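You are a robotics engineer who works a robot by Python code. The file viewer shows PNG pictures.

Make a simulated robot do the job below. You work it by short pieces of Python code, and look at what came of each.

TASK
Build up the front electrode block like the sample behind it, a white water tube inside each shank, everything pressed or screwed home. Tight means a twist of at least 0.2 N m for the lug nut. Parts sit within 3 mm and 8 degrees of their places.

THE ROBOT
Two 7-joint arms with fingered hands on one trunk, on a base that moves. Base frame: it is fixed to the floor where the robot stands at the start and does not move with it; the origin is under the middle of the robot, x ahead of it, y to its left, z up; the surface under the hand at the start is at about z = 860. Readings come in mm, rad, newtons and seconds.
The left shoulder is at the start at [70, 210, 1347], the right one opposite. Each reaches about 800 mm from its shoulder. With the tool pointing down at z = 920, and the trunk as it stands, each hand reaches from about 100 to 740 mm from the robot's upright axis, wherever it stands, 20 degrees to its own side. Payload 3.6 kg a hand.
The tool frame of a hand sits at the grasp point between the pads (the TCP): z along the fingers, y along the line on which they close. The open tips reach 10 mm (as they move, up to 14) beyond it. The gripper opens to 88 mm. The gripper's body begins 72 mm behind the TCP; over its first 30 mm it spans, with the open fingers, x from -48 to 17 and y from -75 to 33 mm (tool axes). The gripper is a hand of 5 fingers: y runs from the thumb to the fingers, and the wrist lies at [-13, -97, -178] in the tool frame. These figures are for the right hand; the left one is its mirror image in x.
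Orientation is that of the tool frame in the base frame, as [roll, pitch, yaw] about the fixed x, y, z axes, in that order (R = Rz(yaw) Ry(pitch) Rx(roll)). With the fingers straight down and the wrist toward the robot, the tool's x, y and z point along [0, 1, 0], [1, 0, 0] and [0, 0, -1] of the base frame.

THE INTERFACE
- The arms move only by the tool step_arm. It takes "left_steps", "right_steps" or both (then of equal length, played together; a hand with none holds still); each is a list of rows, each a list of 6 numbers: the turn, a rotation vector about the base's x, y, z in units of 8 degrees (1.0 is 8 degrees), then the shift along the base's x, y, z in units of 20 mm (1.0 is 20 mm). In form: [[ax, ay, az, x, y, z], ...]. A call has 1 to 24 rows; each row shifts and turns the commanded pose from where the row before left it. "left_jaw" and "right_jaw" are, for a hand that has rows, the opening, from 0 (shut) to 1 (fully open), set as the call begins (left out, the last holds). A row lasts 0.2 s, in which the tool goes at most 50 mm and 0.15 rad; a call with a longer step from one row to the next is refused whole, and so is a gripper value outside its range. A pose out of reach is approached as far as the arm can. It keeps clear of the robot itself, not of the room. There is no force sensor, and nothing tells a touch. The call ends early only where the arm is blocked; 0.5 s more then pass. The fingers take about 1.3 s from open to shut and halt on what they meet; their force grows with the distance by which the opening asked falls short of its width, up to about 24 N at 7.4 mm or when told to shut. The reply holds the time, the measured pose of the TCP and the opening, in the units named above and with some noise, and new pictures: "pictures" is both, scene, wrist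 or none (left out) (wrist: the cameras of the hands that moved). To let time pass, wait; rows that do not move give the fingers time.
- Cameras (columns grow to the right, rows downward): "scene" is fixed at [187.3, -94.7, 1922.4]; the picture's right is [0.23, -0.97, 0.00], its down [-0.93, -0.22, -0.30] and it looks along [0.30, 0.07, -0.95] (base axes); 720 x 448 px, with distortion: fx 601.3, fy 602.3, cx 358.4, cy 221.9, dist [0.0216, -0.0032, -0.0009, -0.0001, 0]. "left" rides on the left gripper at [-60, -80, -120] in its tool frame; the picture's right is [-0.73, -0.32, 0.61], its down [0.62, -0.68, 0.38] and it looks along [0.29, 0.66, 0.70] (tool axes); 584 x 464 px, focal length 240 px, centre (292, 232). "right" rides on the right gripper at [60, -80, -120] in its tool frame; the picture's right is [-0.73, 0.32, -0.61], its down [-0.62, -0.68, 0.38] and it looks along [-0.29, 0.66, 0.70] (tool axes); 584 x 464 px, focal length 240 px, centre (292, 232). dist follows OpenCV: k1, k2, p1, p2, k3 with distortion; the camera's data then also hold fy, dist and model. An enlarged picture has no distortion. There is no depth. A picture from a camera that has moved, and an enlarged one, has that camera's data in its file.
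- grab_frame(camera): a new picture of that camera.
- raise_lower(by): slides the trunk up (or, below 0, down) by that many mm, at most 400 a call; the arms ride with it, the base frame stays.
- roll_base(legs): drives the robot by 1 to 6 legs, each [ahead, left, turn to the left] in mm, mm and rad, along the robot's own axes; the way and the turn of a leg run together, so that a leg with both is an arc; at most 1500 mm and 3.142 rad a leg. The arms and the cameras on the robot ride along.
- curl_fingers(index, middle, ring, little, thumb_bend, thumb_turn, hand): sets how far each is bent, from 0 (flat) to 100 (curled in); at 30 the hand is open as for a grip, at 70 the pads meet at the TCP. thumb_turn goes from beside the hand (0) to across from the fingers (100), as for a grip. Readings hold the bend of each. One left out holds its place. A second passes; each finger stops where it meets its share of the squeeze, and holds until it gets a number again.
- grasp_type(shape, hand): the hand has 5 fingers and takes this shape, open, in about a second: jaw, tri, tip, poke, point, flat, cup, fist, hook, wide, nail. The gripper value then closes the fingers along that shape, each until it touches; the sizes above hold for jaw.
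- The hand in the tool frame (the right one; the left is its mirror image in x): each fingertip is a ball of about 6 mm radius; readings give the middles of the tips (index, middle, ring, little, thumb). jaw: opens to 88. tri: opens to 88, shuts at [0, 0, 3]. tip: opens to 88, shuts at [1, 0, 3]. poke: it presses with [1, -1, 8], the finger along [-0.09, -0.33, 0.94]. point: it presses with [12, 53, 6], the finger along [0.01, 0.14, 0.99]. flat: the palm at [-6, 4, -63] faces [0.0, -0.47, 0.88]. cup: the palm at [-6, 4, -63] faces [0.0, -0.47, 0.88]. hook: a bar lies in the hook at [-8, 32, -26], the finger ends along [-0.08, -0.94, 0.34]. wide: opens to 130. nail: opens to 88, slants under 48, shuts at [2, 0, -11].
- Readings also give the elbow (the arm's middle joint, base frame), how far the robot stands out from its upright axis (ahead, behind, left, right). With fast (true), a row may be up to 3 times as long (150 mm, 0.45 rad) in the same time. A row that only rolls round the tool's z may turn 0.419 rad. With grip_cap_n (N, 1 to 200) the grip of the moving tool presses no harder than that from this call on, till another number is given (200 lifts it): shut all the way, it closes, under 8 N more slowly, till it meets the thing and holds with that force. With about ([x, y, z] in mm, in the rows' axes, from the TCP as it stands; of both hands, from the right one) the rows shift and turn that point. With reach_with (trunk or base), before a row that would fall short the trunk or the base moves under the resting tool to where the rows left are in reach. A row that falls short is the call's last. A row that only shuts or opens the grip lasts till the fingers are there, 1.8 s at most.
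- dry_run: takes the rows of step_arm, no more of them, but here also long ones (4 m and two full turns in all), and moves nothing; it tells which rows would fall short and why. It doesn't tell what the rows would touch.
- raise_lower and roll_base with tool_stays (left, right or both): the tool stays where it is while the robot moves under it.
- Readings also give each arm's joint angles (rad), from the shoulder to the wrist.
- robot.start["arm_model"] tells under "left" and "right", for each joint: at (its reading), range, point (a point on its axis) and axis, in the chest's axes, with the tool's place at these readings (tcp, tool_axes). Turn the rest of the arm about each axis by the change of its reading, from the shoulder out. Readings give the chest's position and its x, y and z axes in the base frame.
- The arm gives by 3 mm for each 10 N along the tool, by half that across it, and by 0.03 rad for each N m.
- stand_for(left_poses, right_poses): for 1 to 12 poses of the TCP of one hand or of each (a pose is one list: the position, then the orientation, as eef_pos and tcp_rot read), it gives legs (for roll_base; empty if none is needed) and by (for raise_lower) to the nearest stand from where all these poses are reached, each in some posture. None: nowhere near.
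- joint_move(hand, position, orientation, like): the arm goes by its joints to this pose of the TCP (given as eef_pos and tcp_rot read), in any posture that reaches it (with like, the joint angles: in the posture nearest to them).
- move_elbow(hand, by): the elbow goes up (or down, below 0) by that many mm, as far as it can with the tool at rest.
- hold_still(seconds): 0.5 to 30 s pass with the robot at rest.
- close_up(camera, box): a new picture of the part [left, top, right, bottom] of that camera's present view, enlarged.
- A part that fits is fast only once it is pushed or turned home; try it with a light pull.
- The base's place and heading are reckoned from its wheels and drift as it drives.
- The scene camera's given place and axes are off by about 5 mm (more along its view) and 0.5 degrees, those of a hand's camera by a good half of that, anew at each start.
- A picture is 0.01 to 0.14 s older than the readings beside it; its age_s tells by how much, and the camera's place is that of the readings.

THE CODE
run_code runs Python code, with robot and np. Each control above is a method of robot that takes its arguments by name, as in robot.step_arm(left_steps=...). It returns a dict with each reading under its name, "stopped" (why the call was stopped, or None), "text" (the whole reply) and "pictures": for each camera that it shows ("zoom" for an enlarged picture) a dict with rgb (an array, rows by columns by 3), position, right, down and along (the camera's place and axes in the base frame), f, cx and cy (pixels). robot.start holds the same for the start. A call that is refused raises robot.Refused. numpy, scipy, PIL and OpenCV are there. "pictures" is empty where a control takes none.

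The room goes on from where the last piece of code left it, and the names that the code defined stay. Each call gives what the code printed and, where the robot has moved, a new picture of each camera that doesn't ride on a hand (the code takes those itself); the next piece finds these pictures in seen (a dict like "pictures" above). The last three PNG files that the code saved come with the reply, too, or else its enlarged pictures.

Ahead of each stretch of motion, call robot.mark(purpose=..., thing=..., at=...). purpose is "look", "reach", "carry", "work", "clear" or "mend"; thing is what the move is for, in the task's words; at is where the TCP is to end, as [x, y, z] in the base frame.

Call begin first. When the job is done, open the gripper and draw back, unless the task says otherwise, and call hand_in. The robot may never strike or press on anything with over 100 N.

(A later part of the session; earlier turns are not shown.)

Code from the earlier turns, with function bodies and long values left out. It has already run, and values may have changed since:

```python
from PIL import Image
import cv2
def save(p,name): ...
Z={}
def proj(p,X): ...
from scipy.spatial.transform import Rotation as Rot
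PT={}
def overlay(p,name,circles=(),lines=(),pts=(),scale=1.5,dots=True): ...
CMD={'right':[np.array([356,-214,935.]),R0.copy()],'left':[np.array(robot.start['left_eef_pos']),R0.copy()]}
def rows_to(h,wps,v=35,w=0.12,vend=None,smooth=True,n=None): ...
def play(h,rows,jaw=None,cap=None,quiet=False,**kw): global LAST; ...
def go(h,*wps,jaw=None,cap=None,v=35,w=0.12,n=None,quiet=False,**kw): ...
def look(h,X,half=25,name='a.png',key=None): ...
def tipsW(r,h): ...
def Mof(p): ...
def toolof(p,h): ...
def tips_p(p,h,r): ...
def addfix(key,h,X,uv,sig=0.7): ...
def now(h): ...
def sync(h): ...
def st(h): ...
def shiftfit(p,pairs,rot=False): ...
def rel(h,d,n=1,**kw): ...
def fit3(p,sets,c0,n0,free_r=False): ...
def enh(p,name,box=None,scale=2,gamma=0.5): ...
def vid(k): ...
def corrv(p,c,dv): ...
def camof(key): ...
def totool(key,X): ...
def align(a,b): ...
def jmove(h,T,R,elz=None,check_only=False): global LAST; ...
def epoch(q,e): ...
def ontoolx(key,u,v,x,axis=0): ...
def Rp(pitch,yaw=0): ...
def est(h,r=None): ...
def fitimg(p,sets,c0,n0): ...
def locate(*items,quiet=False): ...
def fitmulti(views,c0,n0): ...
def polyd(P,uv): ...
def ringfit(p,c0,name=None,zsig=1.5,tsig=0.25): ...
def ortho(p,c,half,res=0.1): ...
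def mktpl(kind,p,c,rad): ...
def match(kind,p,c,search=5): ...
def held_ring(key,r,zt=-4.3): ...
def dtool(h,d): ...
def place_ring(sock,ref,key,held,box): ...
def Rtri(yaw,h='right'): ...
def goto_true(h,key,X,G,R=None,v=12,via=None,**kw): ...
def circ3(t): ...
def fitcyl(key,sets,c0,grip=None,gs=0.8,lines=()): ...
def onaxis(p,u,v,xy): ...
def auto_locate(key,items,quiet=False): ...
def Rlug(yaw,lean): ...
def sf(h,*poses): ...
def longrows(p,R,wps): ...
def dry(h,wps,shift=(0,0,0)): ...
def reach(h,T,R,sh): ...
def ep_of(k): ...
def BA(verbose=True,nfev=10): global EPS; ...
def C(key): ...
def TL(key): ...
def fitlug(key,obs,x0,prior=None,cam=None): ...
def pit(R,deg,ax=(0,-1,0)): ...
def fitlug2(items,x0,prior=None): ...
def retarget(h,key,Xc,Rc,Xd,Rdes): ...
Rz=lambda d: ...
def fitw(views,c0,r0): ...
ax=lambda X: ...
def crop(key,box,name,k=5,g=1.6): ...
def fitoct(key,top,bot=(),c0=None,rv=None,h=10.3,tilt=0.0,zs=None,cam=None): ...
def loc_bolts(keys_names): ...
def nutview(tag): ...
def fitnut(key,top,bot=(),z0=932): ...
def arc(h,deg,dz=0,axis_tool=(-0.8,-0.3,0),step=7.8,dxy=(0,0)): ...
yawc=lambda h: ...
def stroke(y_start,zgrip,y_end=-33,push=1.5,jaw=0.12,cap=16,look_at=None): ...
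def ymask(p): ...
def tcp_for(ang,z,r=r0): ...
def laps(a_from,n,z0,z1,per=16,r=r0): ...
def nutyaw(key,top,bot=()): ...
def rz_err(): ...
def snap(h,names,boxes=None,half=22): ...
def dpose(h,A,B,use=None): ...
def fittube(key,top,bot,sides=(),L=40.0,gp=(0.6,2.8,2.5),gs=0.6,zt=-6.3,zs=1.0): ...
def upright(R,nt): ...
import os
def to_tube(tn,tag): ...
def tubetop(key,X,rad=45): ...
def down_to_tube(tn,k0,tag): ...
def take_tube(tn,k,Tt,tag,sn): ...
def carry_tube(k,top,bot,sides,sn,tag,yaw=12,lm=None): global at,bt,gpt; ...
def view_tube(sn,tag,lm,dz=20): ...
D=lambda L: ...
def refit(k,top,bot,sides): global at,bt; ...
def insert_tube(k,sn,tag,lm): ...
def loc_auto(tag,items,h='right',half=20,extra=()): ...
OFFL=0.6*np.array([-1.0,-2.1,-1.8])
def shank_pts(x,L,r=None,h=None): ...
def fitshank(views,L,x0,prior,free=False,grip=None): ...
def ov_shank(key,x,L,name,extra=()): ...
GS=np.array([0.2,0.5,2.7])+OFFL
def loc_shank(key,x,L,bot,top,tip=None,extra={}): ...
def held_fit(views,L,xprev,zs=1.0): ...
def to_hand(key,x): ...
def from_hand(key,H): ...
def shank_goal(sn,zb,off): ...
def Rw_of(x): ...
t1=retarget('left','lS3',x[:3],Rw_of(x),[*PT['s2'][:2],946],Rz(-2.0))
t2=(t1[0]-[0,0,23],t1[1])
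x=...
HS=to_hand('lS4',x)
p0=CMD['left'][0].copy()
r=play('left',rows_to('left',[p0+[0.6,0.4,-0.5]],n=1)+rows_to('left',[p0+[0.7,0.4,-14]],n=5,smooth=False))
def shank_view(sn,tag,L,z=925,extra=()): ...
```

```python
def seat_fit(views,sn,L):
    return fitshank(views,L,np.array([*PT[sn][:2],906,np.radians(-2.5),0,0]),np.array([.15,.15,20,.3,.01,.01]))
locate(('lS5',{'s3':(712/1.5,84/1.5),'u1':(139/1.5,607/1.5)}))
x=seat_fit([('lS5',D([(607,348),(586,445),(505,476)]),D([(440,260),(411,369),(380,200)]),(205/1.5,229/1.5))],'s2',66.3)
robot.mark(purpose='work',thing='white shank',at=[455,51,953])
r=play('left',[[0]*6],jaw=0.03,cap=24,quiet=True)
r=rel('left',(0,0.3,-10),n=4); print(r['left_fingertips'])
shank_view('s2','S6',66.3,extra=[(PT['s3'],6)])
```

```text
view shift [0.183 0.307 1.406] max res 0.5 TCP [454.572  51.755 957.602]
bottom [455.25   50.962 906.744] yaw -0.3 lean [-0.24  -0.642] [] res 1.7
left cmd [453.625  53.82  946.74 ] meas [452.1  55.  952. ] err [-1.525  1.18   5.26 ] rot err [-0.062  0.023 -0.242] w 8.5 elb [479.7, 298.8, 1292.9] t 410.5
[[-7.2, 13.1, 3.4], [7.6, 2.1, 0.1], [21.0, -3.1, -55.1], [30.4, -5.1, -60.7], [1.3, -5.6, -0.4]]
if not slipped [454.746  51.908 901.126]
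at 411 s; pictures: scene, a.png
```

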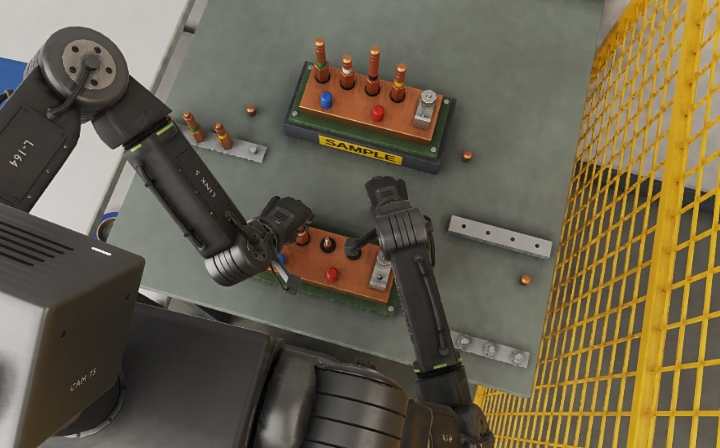

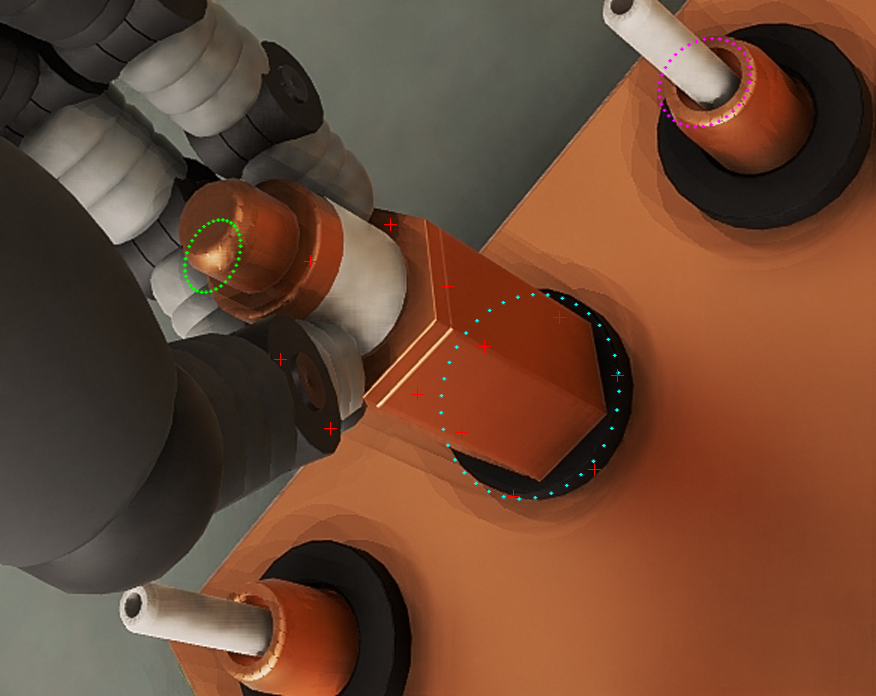

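```python
locate(('lS6',{'s3':(711/1.5,82/1.5),'u1':(133/1.5,607/1.5)}))
def seat_fit(views,sn,L,yaw=-2.5):
    return fitshank(views,L,np.array([*PT[sn][:2],906,np.radians(yaw),0,0]),np.array([.15,.15,20,.3,.01,.01]))
x=seat_fit([('lS6',D([(591,322),(606,414),(539,481)]),D([(425,218),(436,320),(363,397)]),(208/1.5,213/1.5))],'s2',66.3,yaw=20)
print(totool('lS6',x[:3]+[0,0,48]))
print(PT['Sw'],PT['Sg'],PT['Sk'],PT['Sy'],PT['ScFR'])
```

```text
view shift [0.297 0.588 0.688] max res 0.1 TCP [453.828  54.178 953.117]
bottom [455.205  51.154 905.98 ] yaw 24.1 lean [-0.026 -1.654] [] res 2.9
[-2.457  2.275 -0.758]
[ 744.989   38.284 1032.093] [ 745.714   84.695 1063.113] [ 742.215   -8.376 1077.88 ] [ 740.359  -54.944 1046.97 ] [ 669.485 -130.529  949.983]
at 411 s; pictures: none, as the robot has not moved
```

```python
xy=fitshank([('lL4f',[(218,316),(263,289),(184,313)],[(101,143),(148,150),(186,126)],None),('sS1',[(594,397),(630,388),(567,375)],[(569,303),(597,326),(638,321)],None),('lSn',[(181,368),(135,383),(229,320)],[(84,178),(37,171),(134,118)],None)],81.1,np.array([*PT['Sy'][:2],954,np.radians(-2.5),0,0]),np.array([2,2,20,.3,1e-4,1e-4]))
xg=fitshank([('lL0c',[(298,122),(356,135),(390,110)],[(378,14),(442,28)],None),('sS1',[(170,289),(207,282),(143,268)],[(133,197),(160,220),(200,212)],None)],96.5,np.array([*PT['Sg'][:2],954,np.radians(-2.5),0,0]),np.array([2,2,20,.3,1e-4,1e-4]))
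print('sample block top',PT['ScFR'][2],'bolts',PT['SbFR'][2],'own',PT['cFR'][2],PT['bFR'][2])
ov_shank('lL4f',xy,81.1,'a.png',extra=[(np.array([*xy[:2],954.0]),13.85),(np.array([*xy[:2],950.0]),13.85)])
```

```text
bottom [741.91  -55.364 955.02 ] yaw -1.1 lean [-0. -0.] [] res 4.9
bottom [747.454  84.655 954.368] yaw -1.7 lean [0. 0.] [] res 3.3
sample block top 949.982847829628 bolts 925.741882557692 own 900.4528200636983 876.0985230489351
at 411 s; pictures: a.png
```

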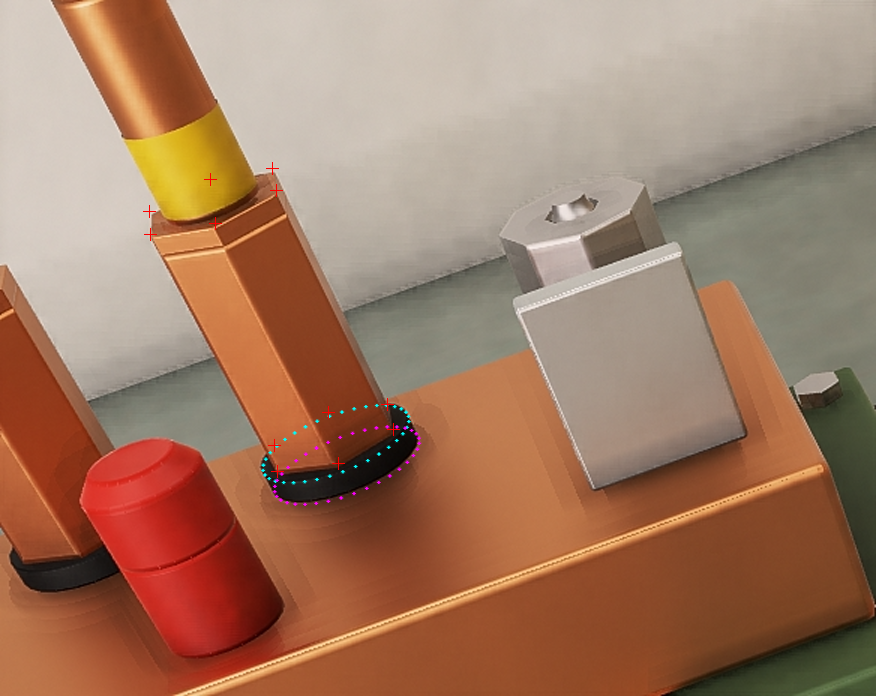

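```python
robot.mark(purpose='mend',thing='white shank',at=[455,51,957])
r=rel('left',(0.3,-0.8,10),n=2,jaw=0.26,cap=12)
r=play('left',[[0]*6],quiet=True); print(r['left_fingertips'])
look('left',(455,51,925),half=55,name='a.png',key='lS7')
ov_shank('lS7',x,66.3,'a.png',extra=[(PT['s3'],6)])
```

```text
left cmd [453.925  53.02  956.74 ] meas [453.4  51.8 957.7] err [-0.525 -1.22   0.96 ] rot err [ 0.077  0.279 -0.18 ] w 21.8 elb [482.6, 298.0, 1295.2] t 412.3
[[-7.5, 17.0, 2.7], [6.7, 18.7, 2.7], [20.2, -6.2, -46.9], [31.0, -6.8, -51.8], [0.0, -17.8, 3.1]]
at 413 s; pictures: scene, a.png
```

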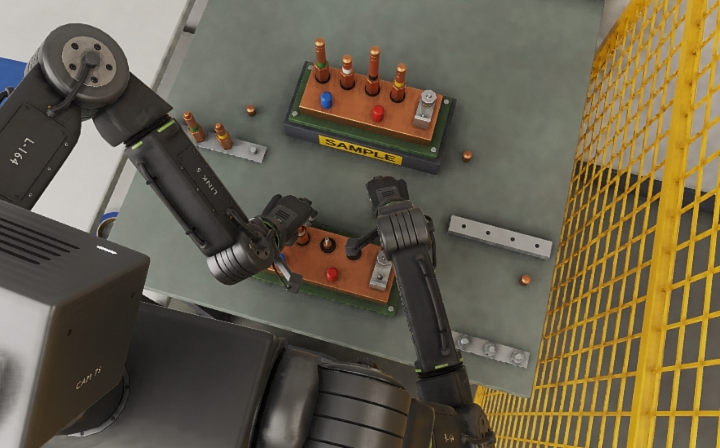

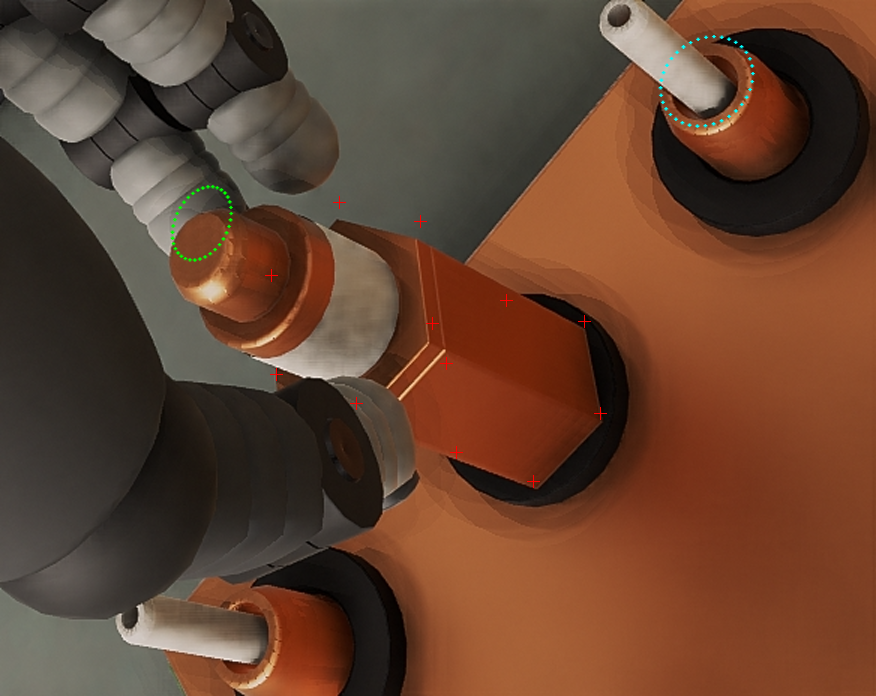

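```python
locate(('lS7',{'s3':(706/1.5,89/1.5),'u1':(129/1.5,621/1.5)}))
x=seat_fit([('lS7',D([(584,330),(601,421),(538,489)]),D([(417,239),(428,343),(337,220)]),(199/1.5,247/1.5))],'s2',66.3,yaw=20)
Xg=np.array([*PT['s2'][:2],x[2]+48.8]); print(totool('lS7',Xg),GS)
dy=-2.5-np.degrees(x[3]); print(dy,dry('left',[(CMD['left'][0],Rz(dy)@CMD['left'][1])]))
r=goto_true('left','lS7',Xg,GS,n=1,jaw=0.09,cap=10)
r=play('left',[[0]*6]*2,quiet=True); print(r['left_fingertips'])
r=play('left',arc('left',dy,axis_tool=(0.2,0.6,0),step=6)); print(r['left_fingertips'])
look('left',(455,51,925),half=55,name='a.png',key='lS8')
```

```text
view shift [ 0.639 -0.798  0.509] max res 0.7 TCP [455.316  51.403 958.067]
bottom [455.223  51.188 905.736] yaw 24.4 lean [-0.23  -0.178] [] res 0.9
[-0.29  -0.294  3.514] [-0.4  -0.76  1.62]
-26.85814426523373 ['every row is in reach']
left cmd [454.515  52.994 954.881] meas [454.6  51.7 955.4] err [ 0.085 -1.294  0.519] rot err [ 0.132  0.262 -0.179] w 11.5 elb [479.1, 298.0, 1293.2] t 413.4
[[-6.9, 9.5, 2.5], [6.0, 11.4, 1.7], [20.8, -5.8, -52.9], [30.7, -5.9, -58.0], [0.3, -11.1, 2.1]]
left cmd [454.577  53.281 954.881] meas [454.7  52.7 954.5] err [ 0.123 -0.581 -0.381] rot err [-0.128  0.128  0.203] w 10.7 elb [474.2, 365.6, 1284.6] t 416.7
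[[-7.0, 10.8, 2.7], [8.5, 9.1, 1.7], [21.8, -3.8, -55.4], [31.6, -4.4, -60.3], [2.4, -10.8, 2.4]]
at 417 s; pictures: scene, a.png
```

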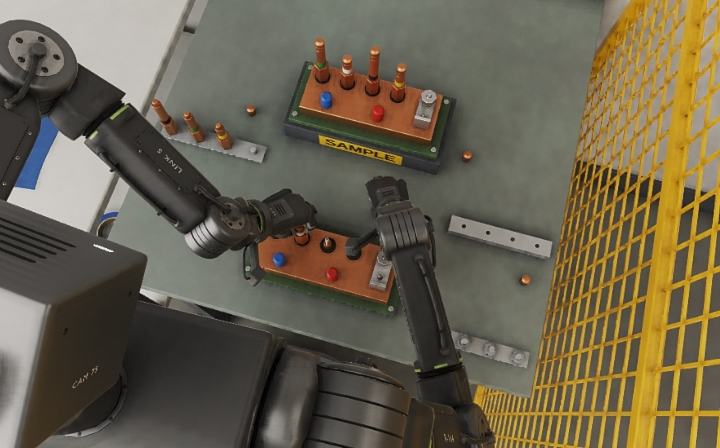

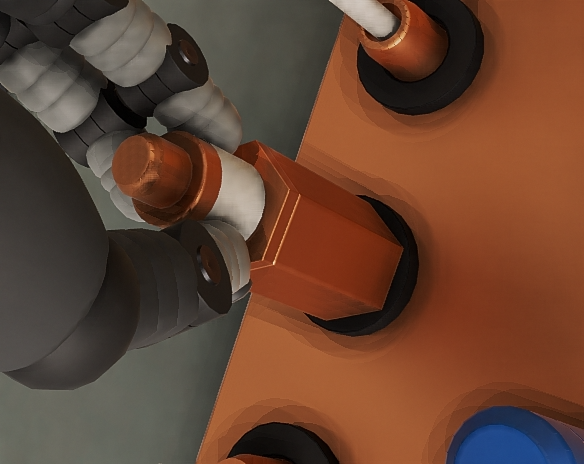

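```python
look('left',PT['s3']+[0,0,8],half=22,name='b.png',key='lS8b')
p=C('lS8'); print(proj(p,PT['s3']),proj(C('lS8b'),PT['s3']))
x=fitshank([('lS8',[(402,248),(382,309),(327,320)],[(291,190),(265,260),(253,141)],(131,160))],66.3,np.array([*PT['s2'][:2],905.7,np.radians(20),0,0]),np.array([2,2,.3,.5,.01,.01]))
look('scene',(455,51,950),half=40,name='c.png',key='sS8')
```

```text
[383.181  20.396] [332.014 266.888]
bottom [455.086  51.662 905.607] yaw 25.6 lean [-0.682  0.244] [] res 1.3
at 417 s; pictures: b.png, c.png
```

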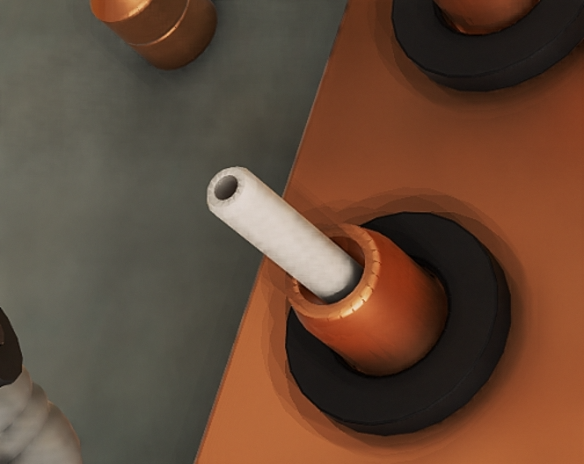

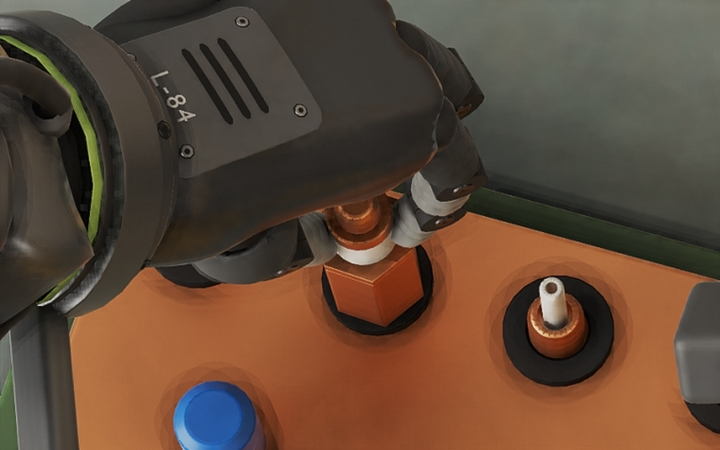

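```python
robot.mark(purpose='work',thing='white shank',at=[455,51,959])
r=rel('left',(0,0,4.5),n=3); print(r['left_fingertips'])
look('left',(455,51,925),half=55,name='a.png',key='lS9')
look('scene',(455,51,950),half=40,name='b.png',key='sS9')
a=np.asarray(Z['sS8']['rgb']).astype(float)[240:345,320:440]; b=np.asarray(Z['sS9']['rgb']).astype(float)[240:345,320:440]
Image.fromarray(cv2.resize(np.clip(np.hstack([a,b])*1.4,0,255).astype(np.uint8),None,fx=4,fy=4,interpolation=cv2.INTER_CUBIC)).save('b.png')
```

```text
left cmd [454.577  53.281 959.381] meas [455.1  54.6 957.8] err [ 0.523  1.319 -1.581] rot err [-0.128  0.128  0.203] w 10.3 elb [475.5, 365.7, 1284.1] t 417.6
[[-7.4, 10.9, 3.1], [8.1, 10.3, 0.9], [21.8, -3.8, -55.4], [31.6, -4.4, -60.3], [2.4, -10.8, 2.4]]
at 418 s; pictures: scene, a.png, b.png
```

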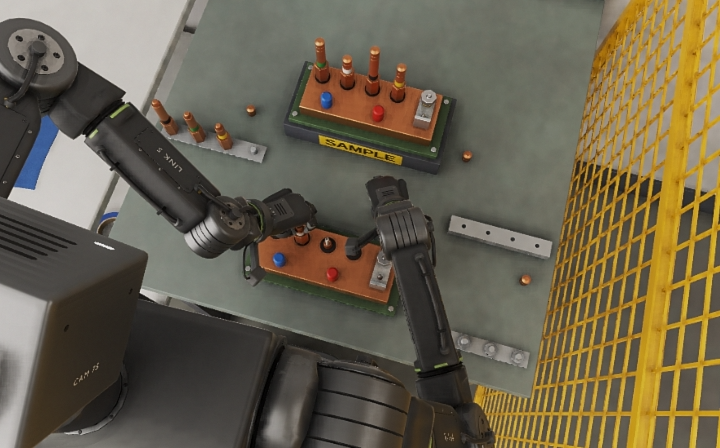

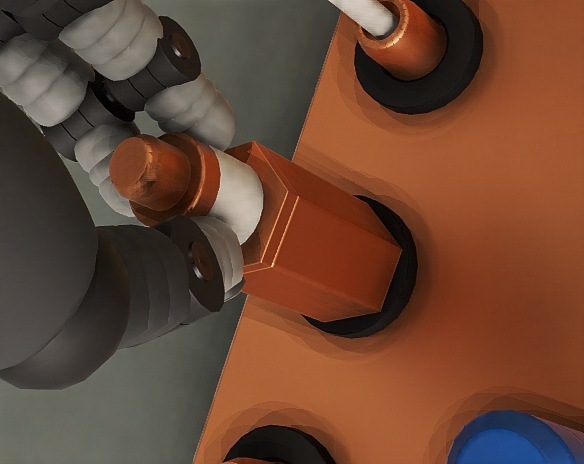

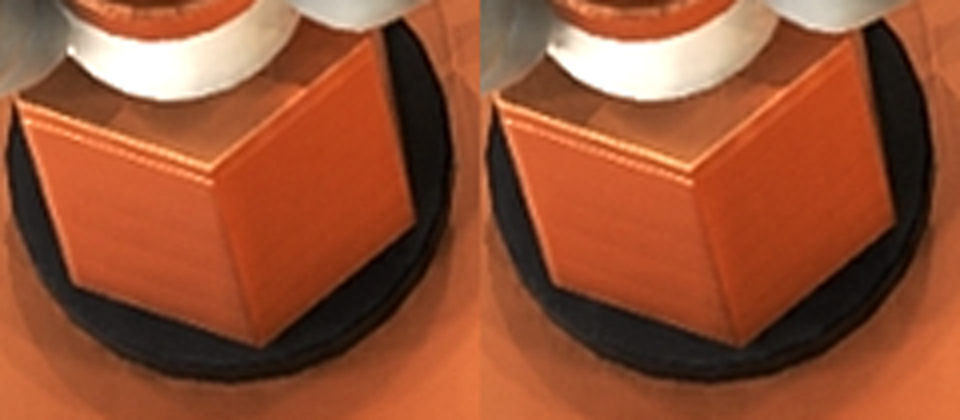

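```python
robot.mark(purpose='mend',thing='white shank',at=[455,51,942])
T,R=TL('lS8'); off=T-(CMD['left'][0]-[0,0,4.5]); print(off,yawc('left'))
Rg=Rtri(-62,'left'); t=np.array([*PT['s2'][:2],939.3])-Rg@GS-off
print(dry('left',[(t,Rg),(t,Rtri(-20,'left'))]))
r=play('left',[[0]*6],jaw=0.36,cap=24,quiet=True)
r=go('left',(t+[0,0,11],Rg),(t,Rg),n=5)
look('left',(455,51,922),half=55,name='a.png',key='lS10')
xw=np.array([*PT['s2'][:2],905.7,np.radians(25),0,0]); ov_shank('lS10',xw,66.3,'a.png',extra=[(PT['s3'],6)])
print(totool('lS10',np.array([*PT['s2'][:2],939.3])),GS)
```

```text
[ 1.146 -0.106  0.124] -44.08751868290279
['every row is in reach']
left cmd [454.653  50.854 940.833] meas [453.4  50.1 941.4] err [-1.253 -0.754  0.567] rot err [-0.002 -0.069 -0.133] w 31.2 elb [476.0, 365.7, 1290.7] t 420.6
[ 1.423 -1.736  2.256] [-0.4  -0.76  1.62]
at 421 s; pictures: scene, a.png
```

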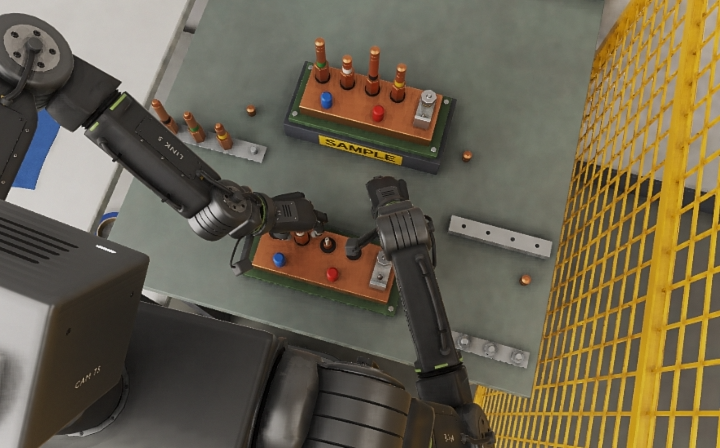

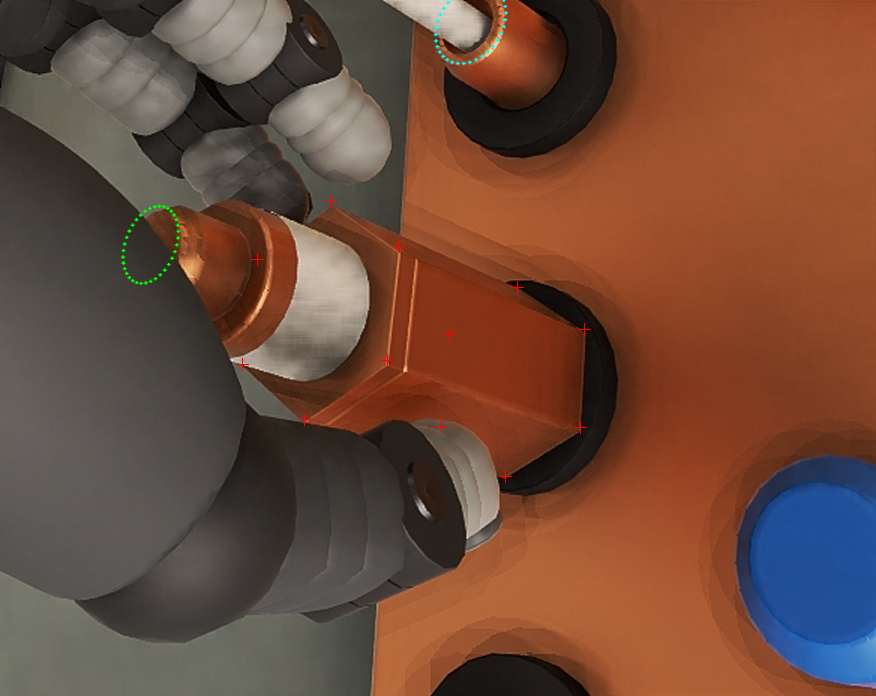

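```python
r=goto_true('left','lS10',np.array([*PT['s2'][:2],939.3]),GS,n=1,jaw=0.12,cap=22)
r=play('left',[[0]*6]*2,quiet=True); print(r['left_fingertips'])
r=play('left',arc('left',36,axis_tool=(0.2,0.3,0),step=5)); print(r['left_fingertips'])
look('left',(455,51,922),half=55,name='a.png',key='lS11')
ov_shank('lS11',xw,66.3,'a.png',extra=[(PT['s3'],6)])
look('scene',(455,51,950),half=40,name='b.png',key='sS11')
```

```text
left cmd [455.831  52.567 940.242] meas [454.5  51.1 941. ] err [-1.331 -1.467  0.758] rot err [ 0.045  0.086 -0.014] w 15.8 elb [475.0, 367.4, 1292.4] t 421.3
[[-7.8, 11.7, 3.2], [7.8, 13.0, 2.9], [20.6, -5.4, -54.2], [29.5, -6.2, -57.8], [-0.9, -15.3, 1.5]]
left cmd [455.791  52.348 940.242] meas [454.4  50.9 941.3] err [-1.391 -1.448  1.058] rot err [-0.013 -0.032  0.021] w 15.3 elb [459.6, 354.8, 1223.8] t 424.8
[[-7.6, 11.1, 3.3], [8.3, 13.2, 3.1], [21.2, -3.7, -55.0], [31.3, -4.7, -59.0], [-0.9, -15.3, 1.5]]
at 425 s; pictures: scene, a.png, b.png
```

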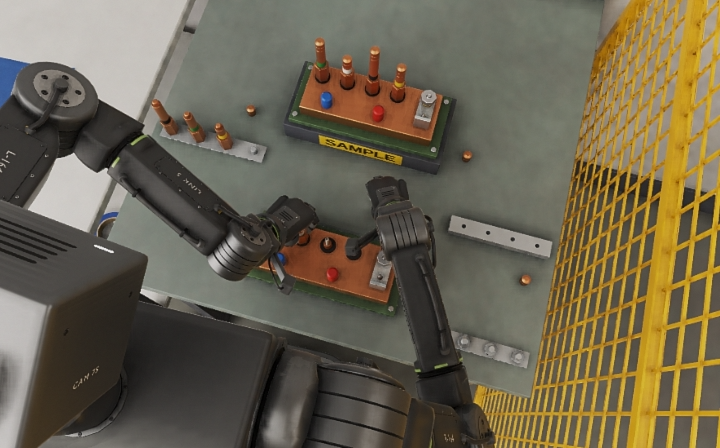

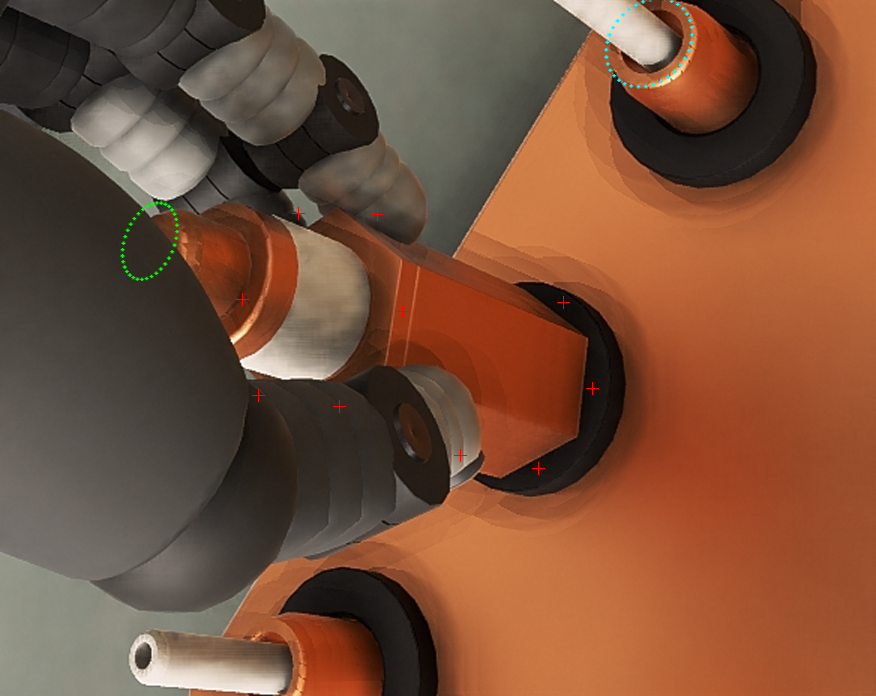

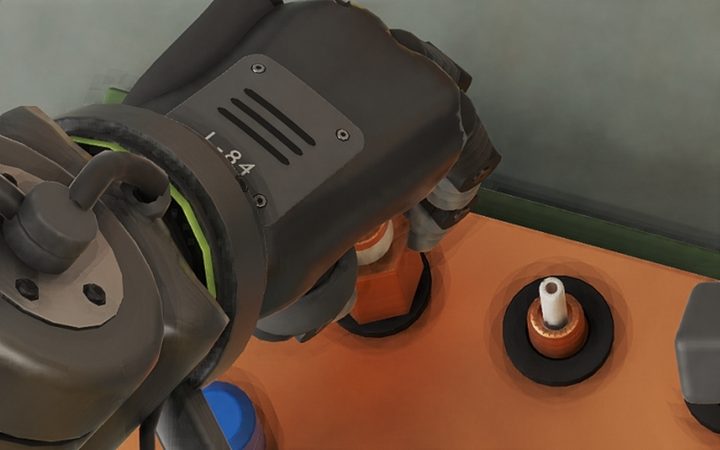

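```python
locate(('lS11',{'s3':(653/1.5,46/1.5),'u1':(143/1.5,655/1.5)}))
x=seat_fit([('lS11',D([(587,337),(579,436),(497,478)]),D([(403,258),(335,207)]),None)],'s2',66.3,yaw=-3)
robot.mark(purpose='work',thing='white shank',at=[455,51,938])
dy=-2.3-np.degrees(x[3]); print(dy)
r=play('left',arc('left',dy if abs(dy)>2 else 0.01,axis_tool=(0.2,0.3,0),dz=-4)+rows_to('left',[CMD['left'][0]-[0,0,6]],n=3)); print(r['left_fingertips'])
look('left',(455,51,922),half=55,name='a.png',key='lS12')
ov_shank('lS12',x,66.3,'a.png',extra=[(PT['s3'],6)])
look('scene',(455,51,950),half=40,name='b.png',key='sS12')
```

```text
view shift [-0.032  0.118  1.127] max res 0.5 TCP [454.625  50.404 941.952]
bottom [455.137  51.421 906.599] yaw -3.4 lean [-0.475  0.626] [] res 1.5
1.05018157783975
left cmd [455.791  52.348 930.242] meas [454.5  49.7 935.6] err [-1.291 -2.648  5.358] rot err [-0.09  -0.058 -0.049] w 15.5 elb [456.7, 356.2, 1222.6] t 426.2
[[-8.3, 10.5, 3.3], [7.1, 12.1, 1.4], [21.2, -3.7, -55.0], [31.3, -4.7, -59.0], [-2.6, -14.2, 1.7]]
at 426 s; pictures: scene, a.png, b.png
```

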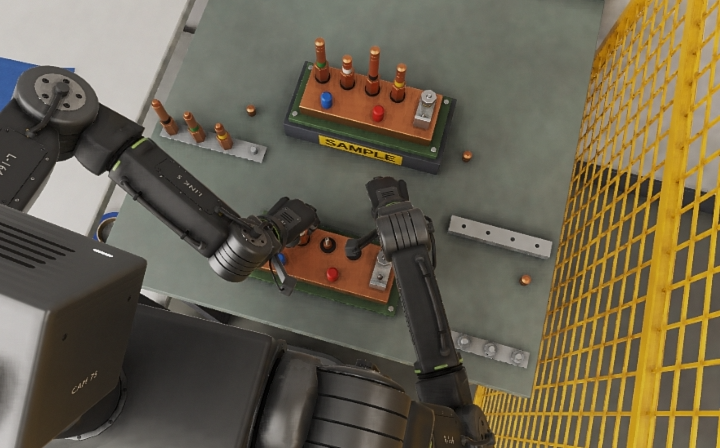

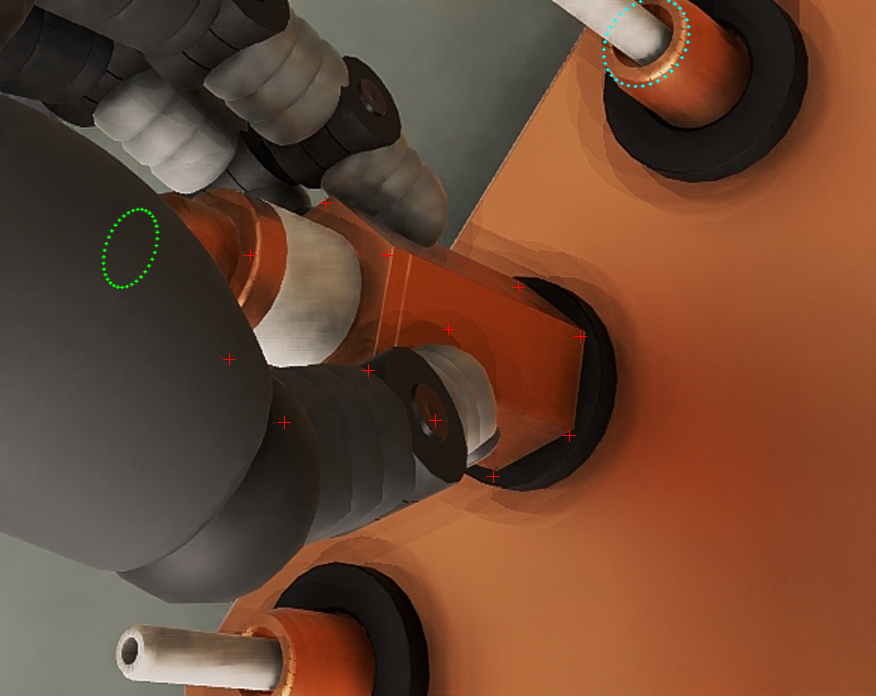

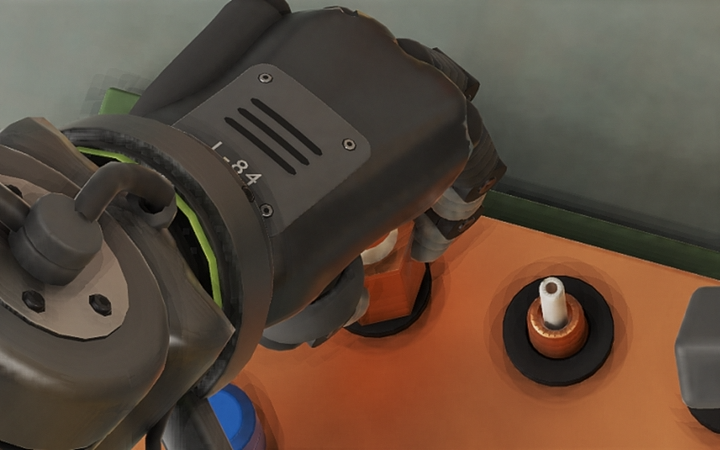

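```python
locate(('lS12',{'s3':(648/1.5,43/1.5),'u1':(130/1.5,651/1.5)}))
x=seat_fit([('lS12',D([(583,329),(573,429),(494,472)]),D([(395,246),(328,196)]),None)],'s2',66.3,yaw=-3)
look('left',(455,51,906),half=18,name='a.png',key='lS12z')
p=C('lS12z'); B=shank_pts(x,66.3)[0]
overlay(p,'b.png',pts=list(B),circles=[(np.array([*PT['s2'][:2],904.45]),13.85),(np.array([*PT['s2'][:2],900.45]),13.85)])
a=np.asarray(Z['sS11']['rgb']).astype(float)[240:345,320:440]; b=np.asarray(Z['sS12']['rgb']).astype(float)[240:345,320:440]
Image.fromarray(cv2.resize(np.clip(np.hstack([a,b])*1.4,0,255).astype(np.uint8),None,fx=4,fy=4,interpolation=cv2.INTER_CUBIC)).save('c.png')
Image.fromarray(np.clip(np.asarray(Z['lS12z']['rgb']).astype(float)**0.6*9.2*1.3,0,255).astype(np.uint8)).resize((876,696),Image.BICUBIC).save('a.png')
```

```text
view shift [-0.496  0.292  0.552] max res 1.3 TCP [455.043  48.82  937.07 ]
bottom [455.165  51.208 906.511] yaw -2.2 lean [-0.396 -0.04 ] [] res 1.1
at 426 s; pictures: b.png, c.png, a.png
```

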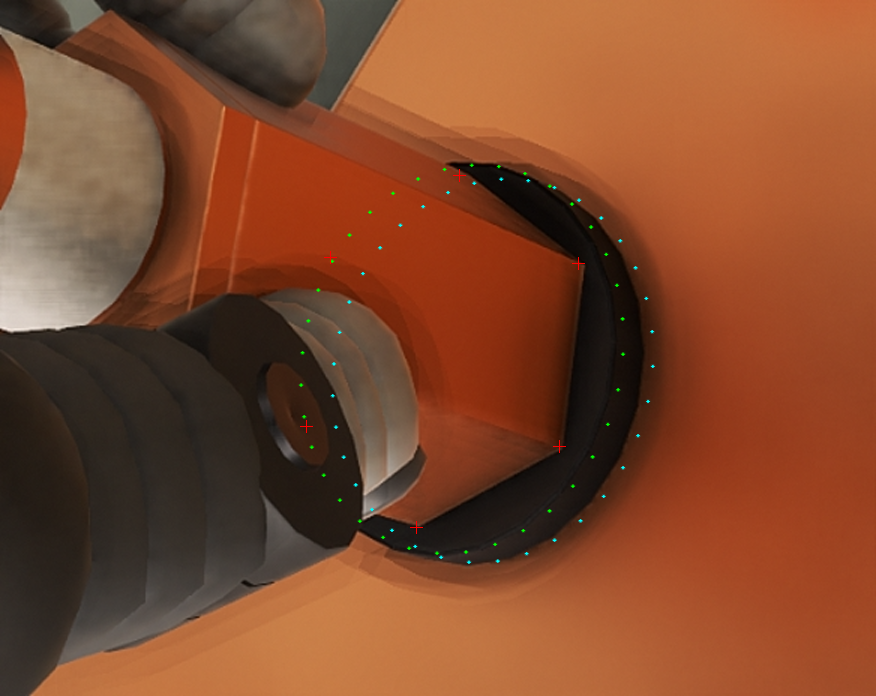

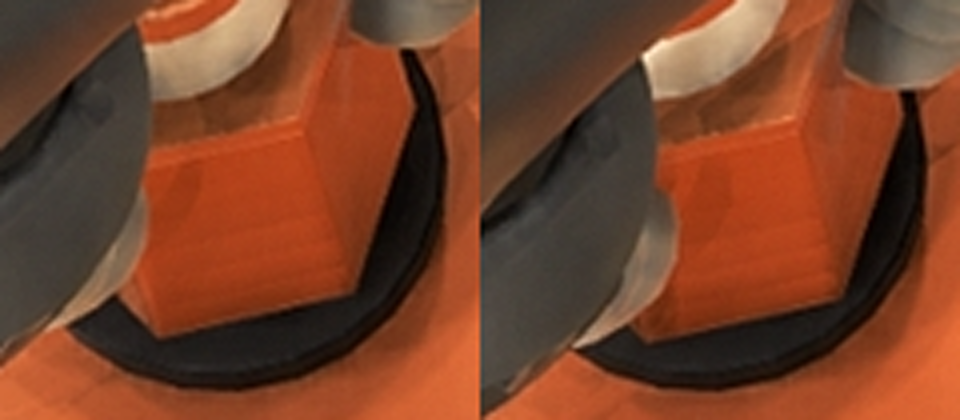

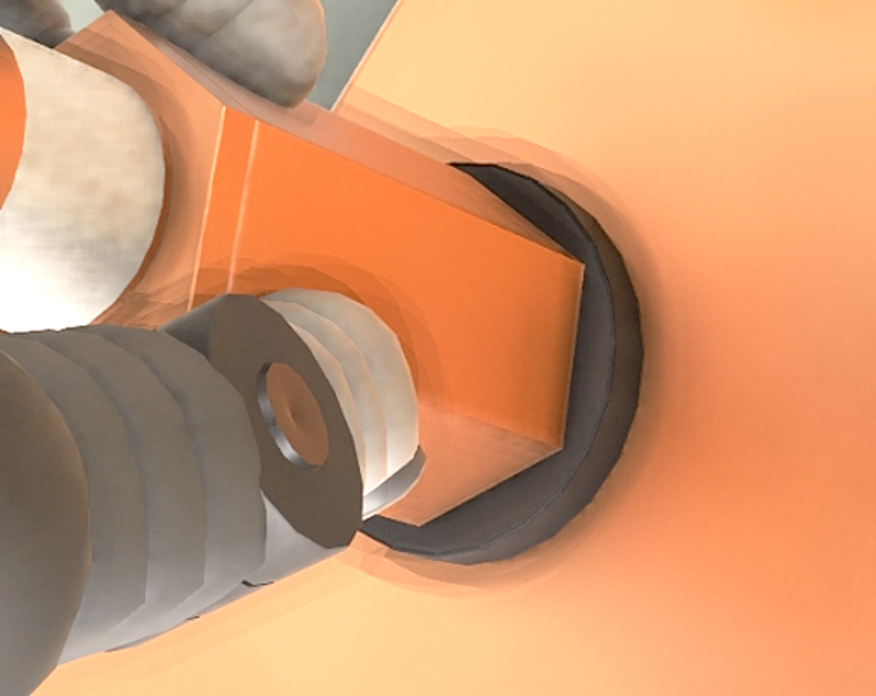

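```python
def rfoot(tag,sn,z=910,half=22): return look('right',(*PT[sn][:2],z),half=half,name='x.png',key='r'+tag)
rfoot('F0','s2'); os.remove('x.png')
off=TL('lS11')[0]-(CMD['left'][0]+[0,0,10]); print(off)
r=play('left',[[0]*6],jaw=0.3,cap=200,quiet=True)
RS=Rtri(-25,'left'); ztop=906.3+66.3
Gi=np.array([-7.0,18.8,2.8])+OFFL
t=np.array([*PT['s2'][:2],ztop+6])-RS@Gi-off
r=go('left',(np.array([*CMD['left'][0][:2],t[2]+4]),RS),(t+[0,0,4],RS),v=16); print(r['left_fingertips'])
look('left',(455,51,968),half=30,name='a.png',key='lS13')
look('left',PT['s3']+[0,0,8],half=22,name='b.png',key='lS13b')
print(proj(C('lS13b'),PT['s3']),proj(C('lS13'),np.array([*PT['s2'][:2],ztop])))
save(Z['rF0'],'c.png')
```

```text
[-1.166 -1.945  1.709]
left cmd [443.58   67.425 982.386] meas [443.2  66.6 983.1] err [-0.38  -0.825  0.714] rot err [-0.068  0.12  -0.115] w 27.0 elb [475.0, 356.8, 1270.8] t 429.5
[[-8.4, 19.3, 2.5], [7.3, 18.6, 4.2], [21.1, -6.3, -46.4], [30.3, -7.5, -51.7], [-1.0, -20.0, 2.2]]
[323.917 260.11 ] [267.701 222.48 ]
at 429 s; pictures: scene, a.png, b.png, c.png
```

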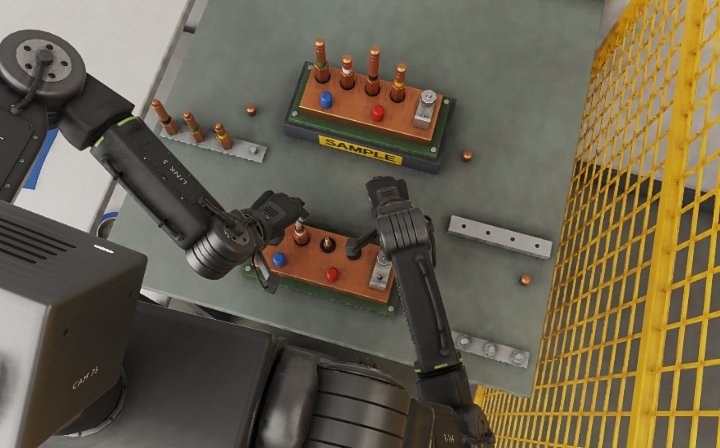

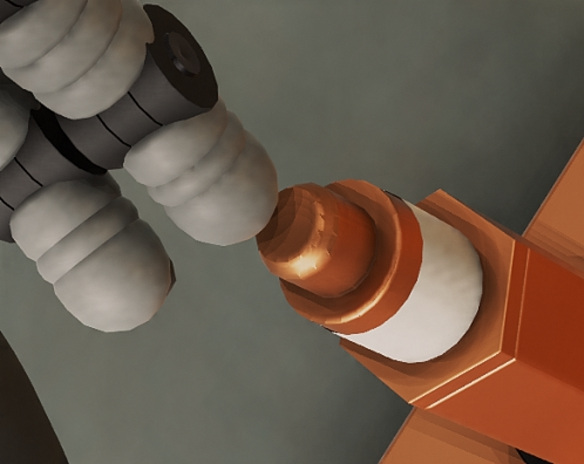

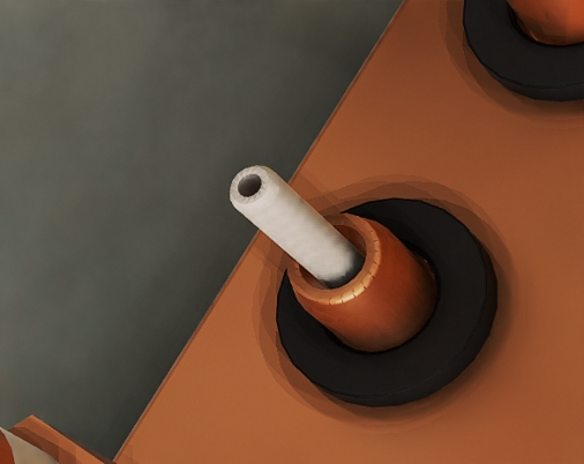

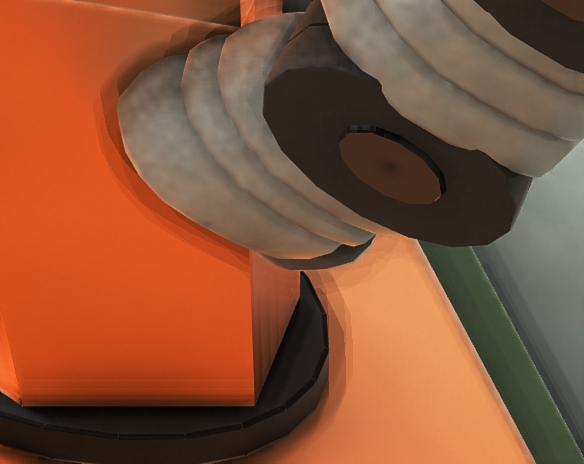

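```python
locate(('lS13b',{'s3':(334,258)}),('lS13',{(PT['s2'][0],PT['s2'][1],ztop):(287,222)}))
T,R=TL('lS13'); Xi=T+R@Gi; print(Xi,proj(C('lS13'),Xi),PT['s2'])
rfoot('F1','s2'); save(Z['rF1'],'b.png'); os.remove('x.png')
d=np.array([*PT['s2'][:2],ztop+6])-Xi; print(d)
p0=CMD['left'][0].copy()
r=play('left',rows_to('left',[p0+[d[0],d[1],d[2]*0.5]],n=1)+rows_to('left',[p0+[d[0],d[1],d[2]-13]],n=6,smooth=False)+[[0]*6]); print(r['left_fingertips'])
rfoot('F2','s2'); save(Z['rF2'],'c.png'); os.remove('x.png')
look('left',(455,51,968),half=30,name='a.png',key='lS14')
```

```text
view shift [0.283 0.986 1.832] max res 1.3 TCP [443.859  65.938 984.363]
[456.576  51.643 982.848] [212.375 187.322] [455.169  51.218 919.251]
[-1.407 -0.425 -4.248]
left cmd [442.173  67.    965.138] meas [442.2  63.2 978.4] err [ 0.027 -3.8   13.262] rot err [-1.207 -1.246  0.111] w 28.2 elb [470.0, 357.1, 1265.7] t 431.3
[[-6.9, 16.8, 2.2], [7.3, 18.6, 4.2], [21.1, -6.3, -46.4], [30.3, -7.5, -51.7], [-1.0, -20.0, 2.2]]
at 431 s; pictures: scene, b.png, c.png, a.png
```

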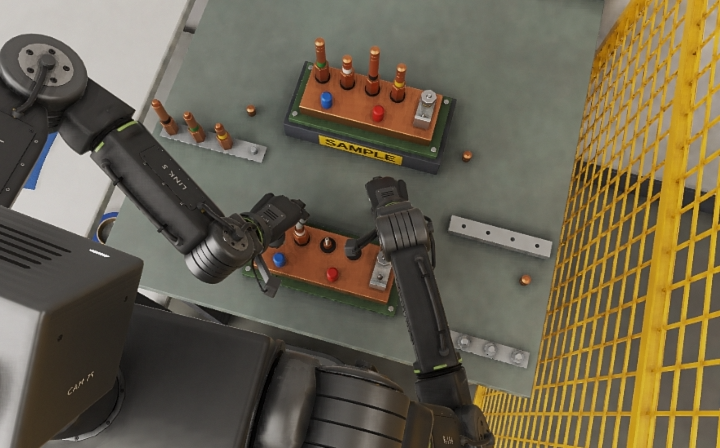

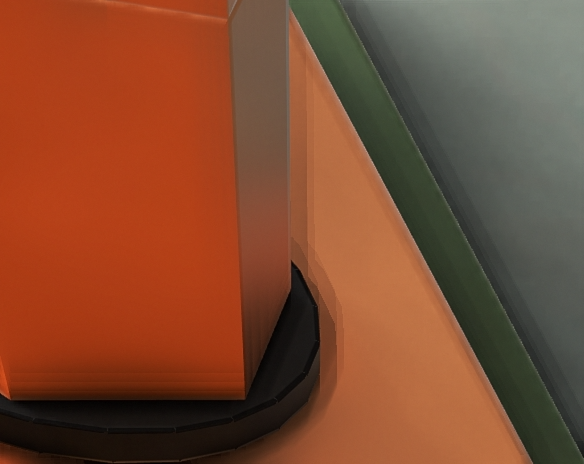

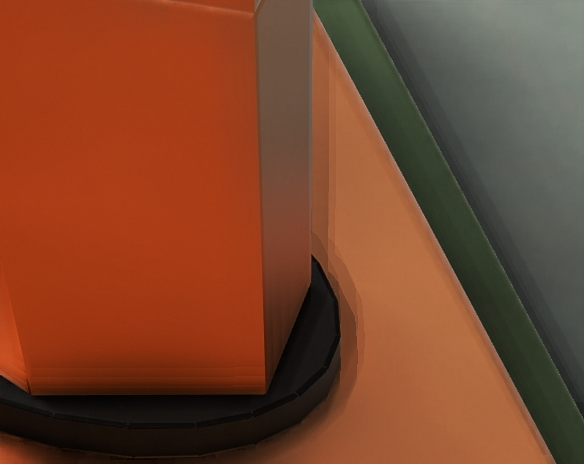

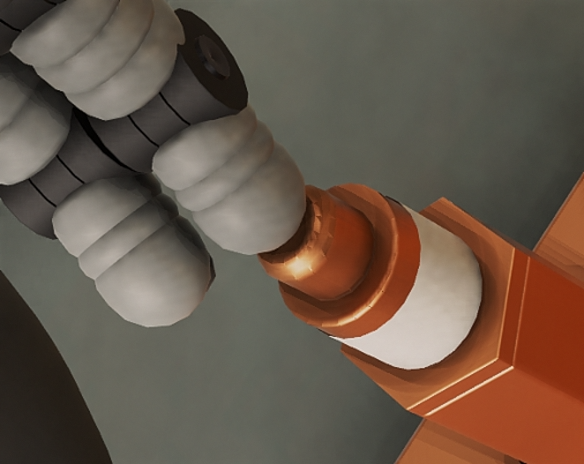

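```python
robot.mark(purpose='clear',thing='white shank',at=[445,70,1000])
r=rel('left',(0,0,26),n=3,quiet=True)
rfoot('F3','s2'); save(Z['rF3'],'c.png'); os.remove('x.png')
robot.mark(purpose='reach',thing='yellow shank',at=[612.5,243.3,928])
Y=PT['ty']+[0.8,-0.2,0]
wp=[((470,110,1003),RS),((590,232,990),RS),((Y[0],Y[1],964),RS)]
print(dry('left',wp+[((Y[0],Y[1],928),RS)]))
r=go('left',*wp,v=34,jaw=0.34,cap=20); print(r['left_joint angles'])
look('left',(Y[0],Y[1],903),half=58,name='a.png',key='lY0')
look('right',PT['cap2']-[0,0,8],half=30,name='b.png',key='rC0')
```

```text
['every row is in reach']
left cmd [612.433 243.304 964.   ] meas [611.3 242.  964.5] err [-1.133 -1.304  0.5  ] rot err [ 0.029  0.328 -0.049] w 25.8 elb [421.8, 507.8, 1311.4] t 434.8
[1.508, 0.73, -2.185, 1.883, 0.431, -0.686, 1.41]
at 435 s; pictures: scene, c.png, a.png, b.png
```

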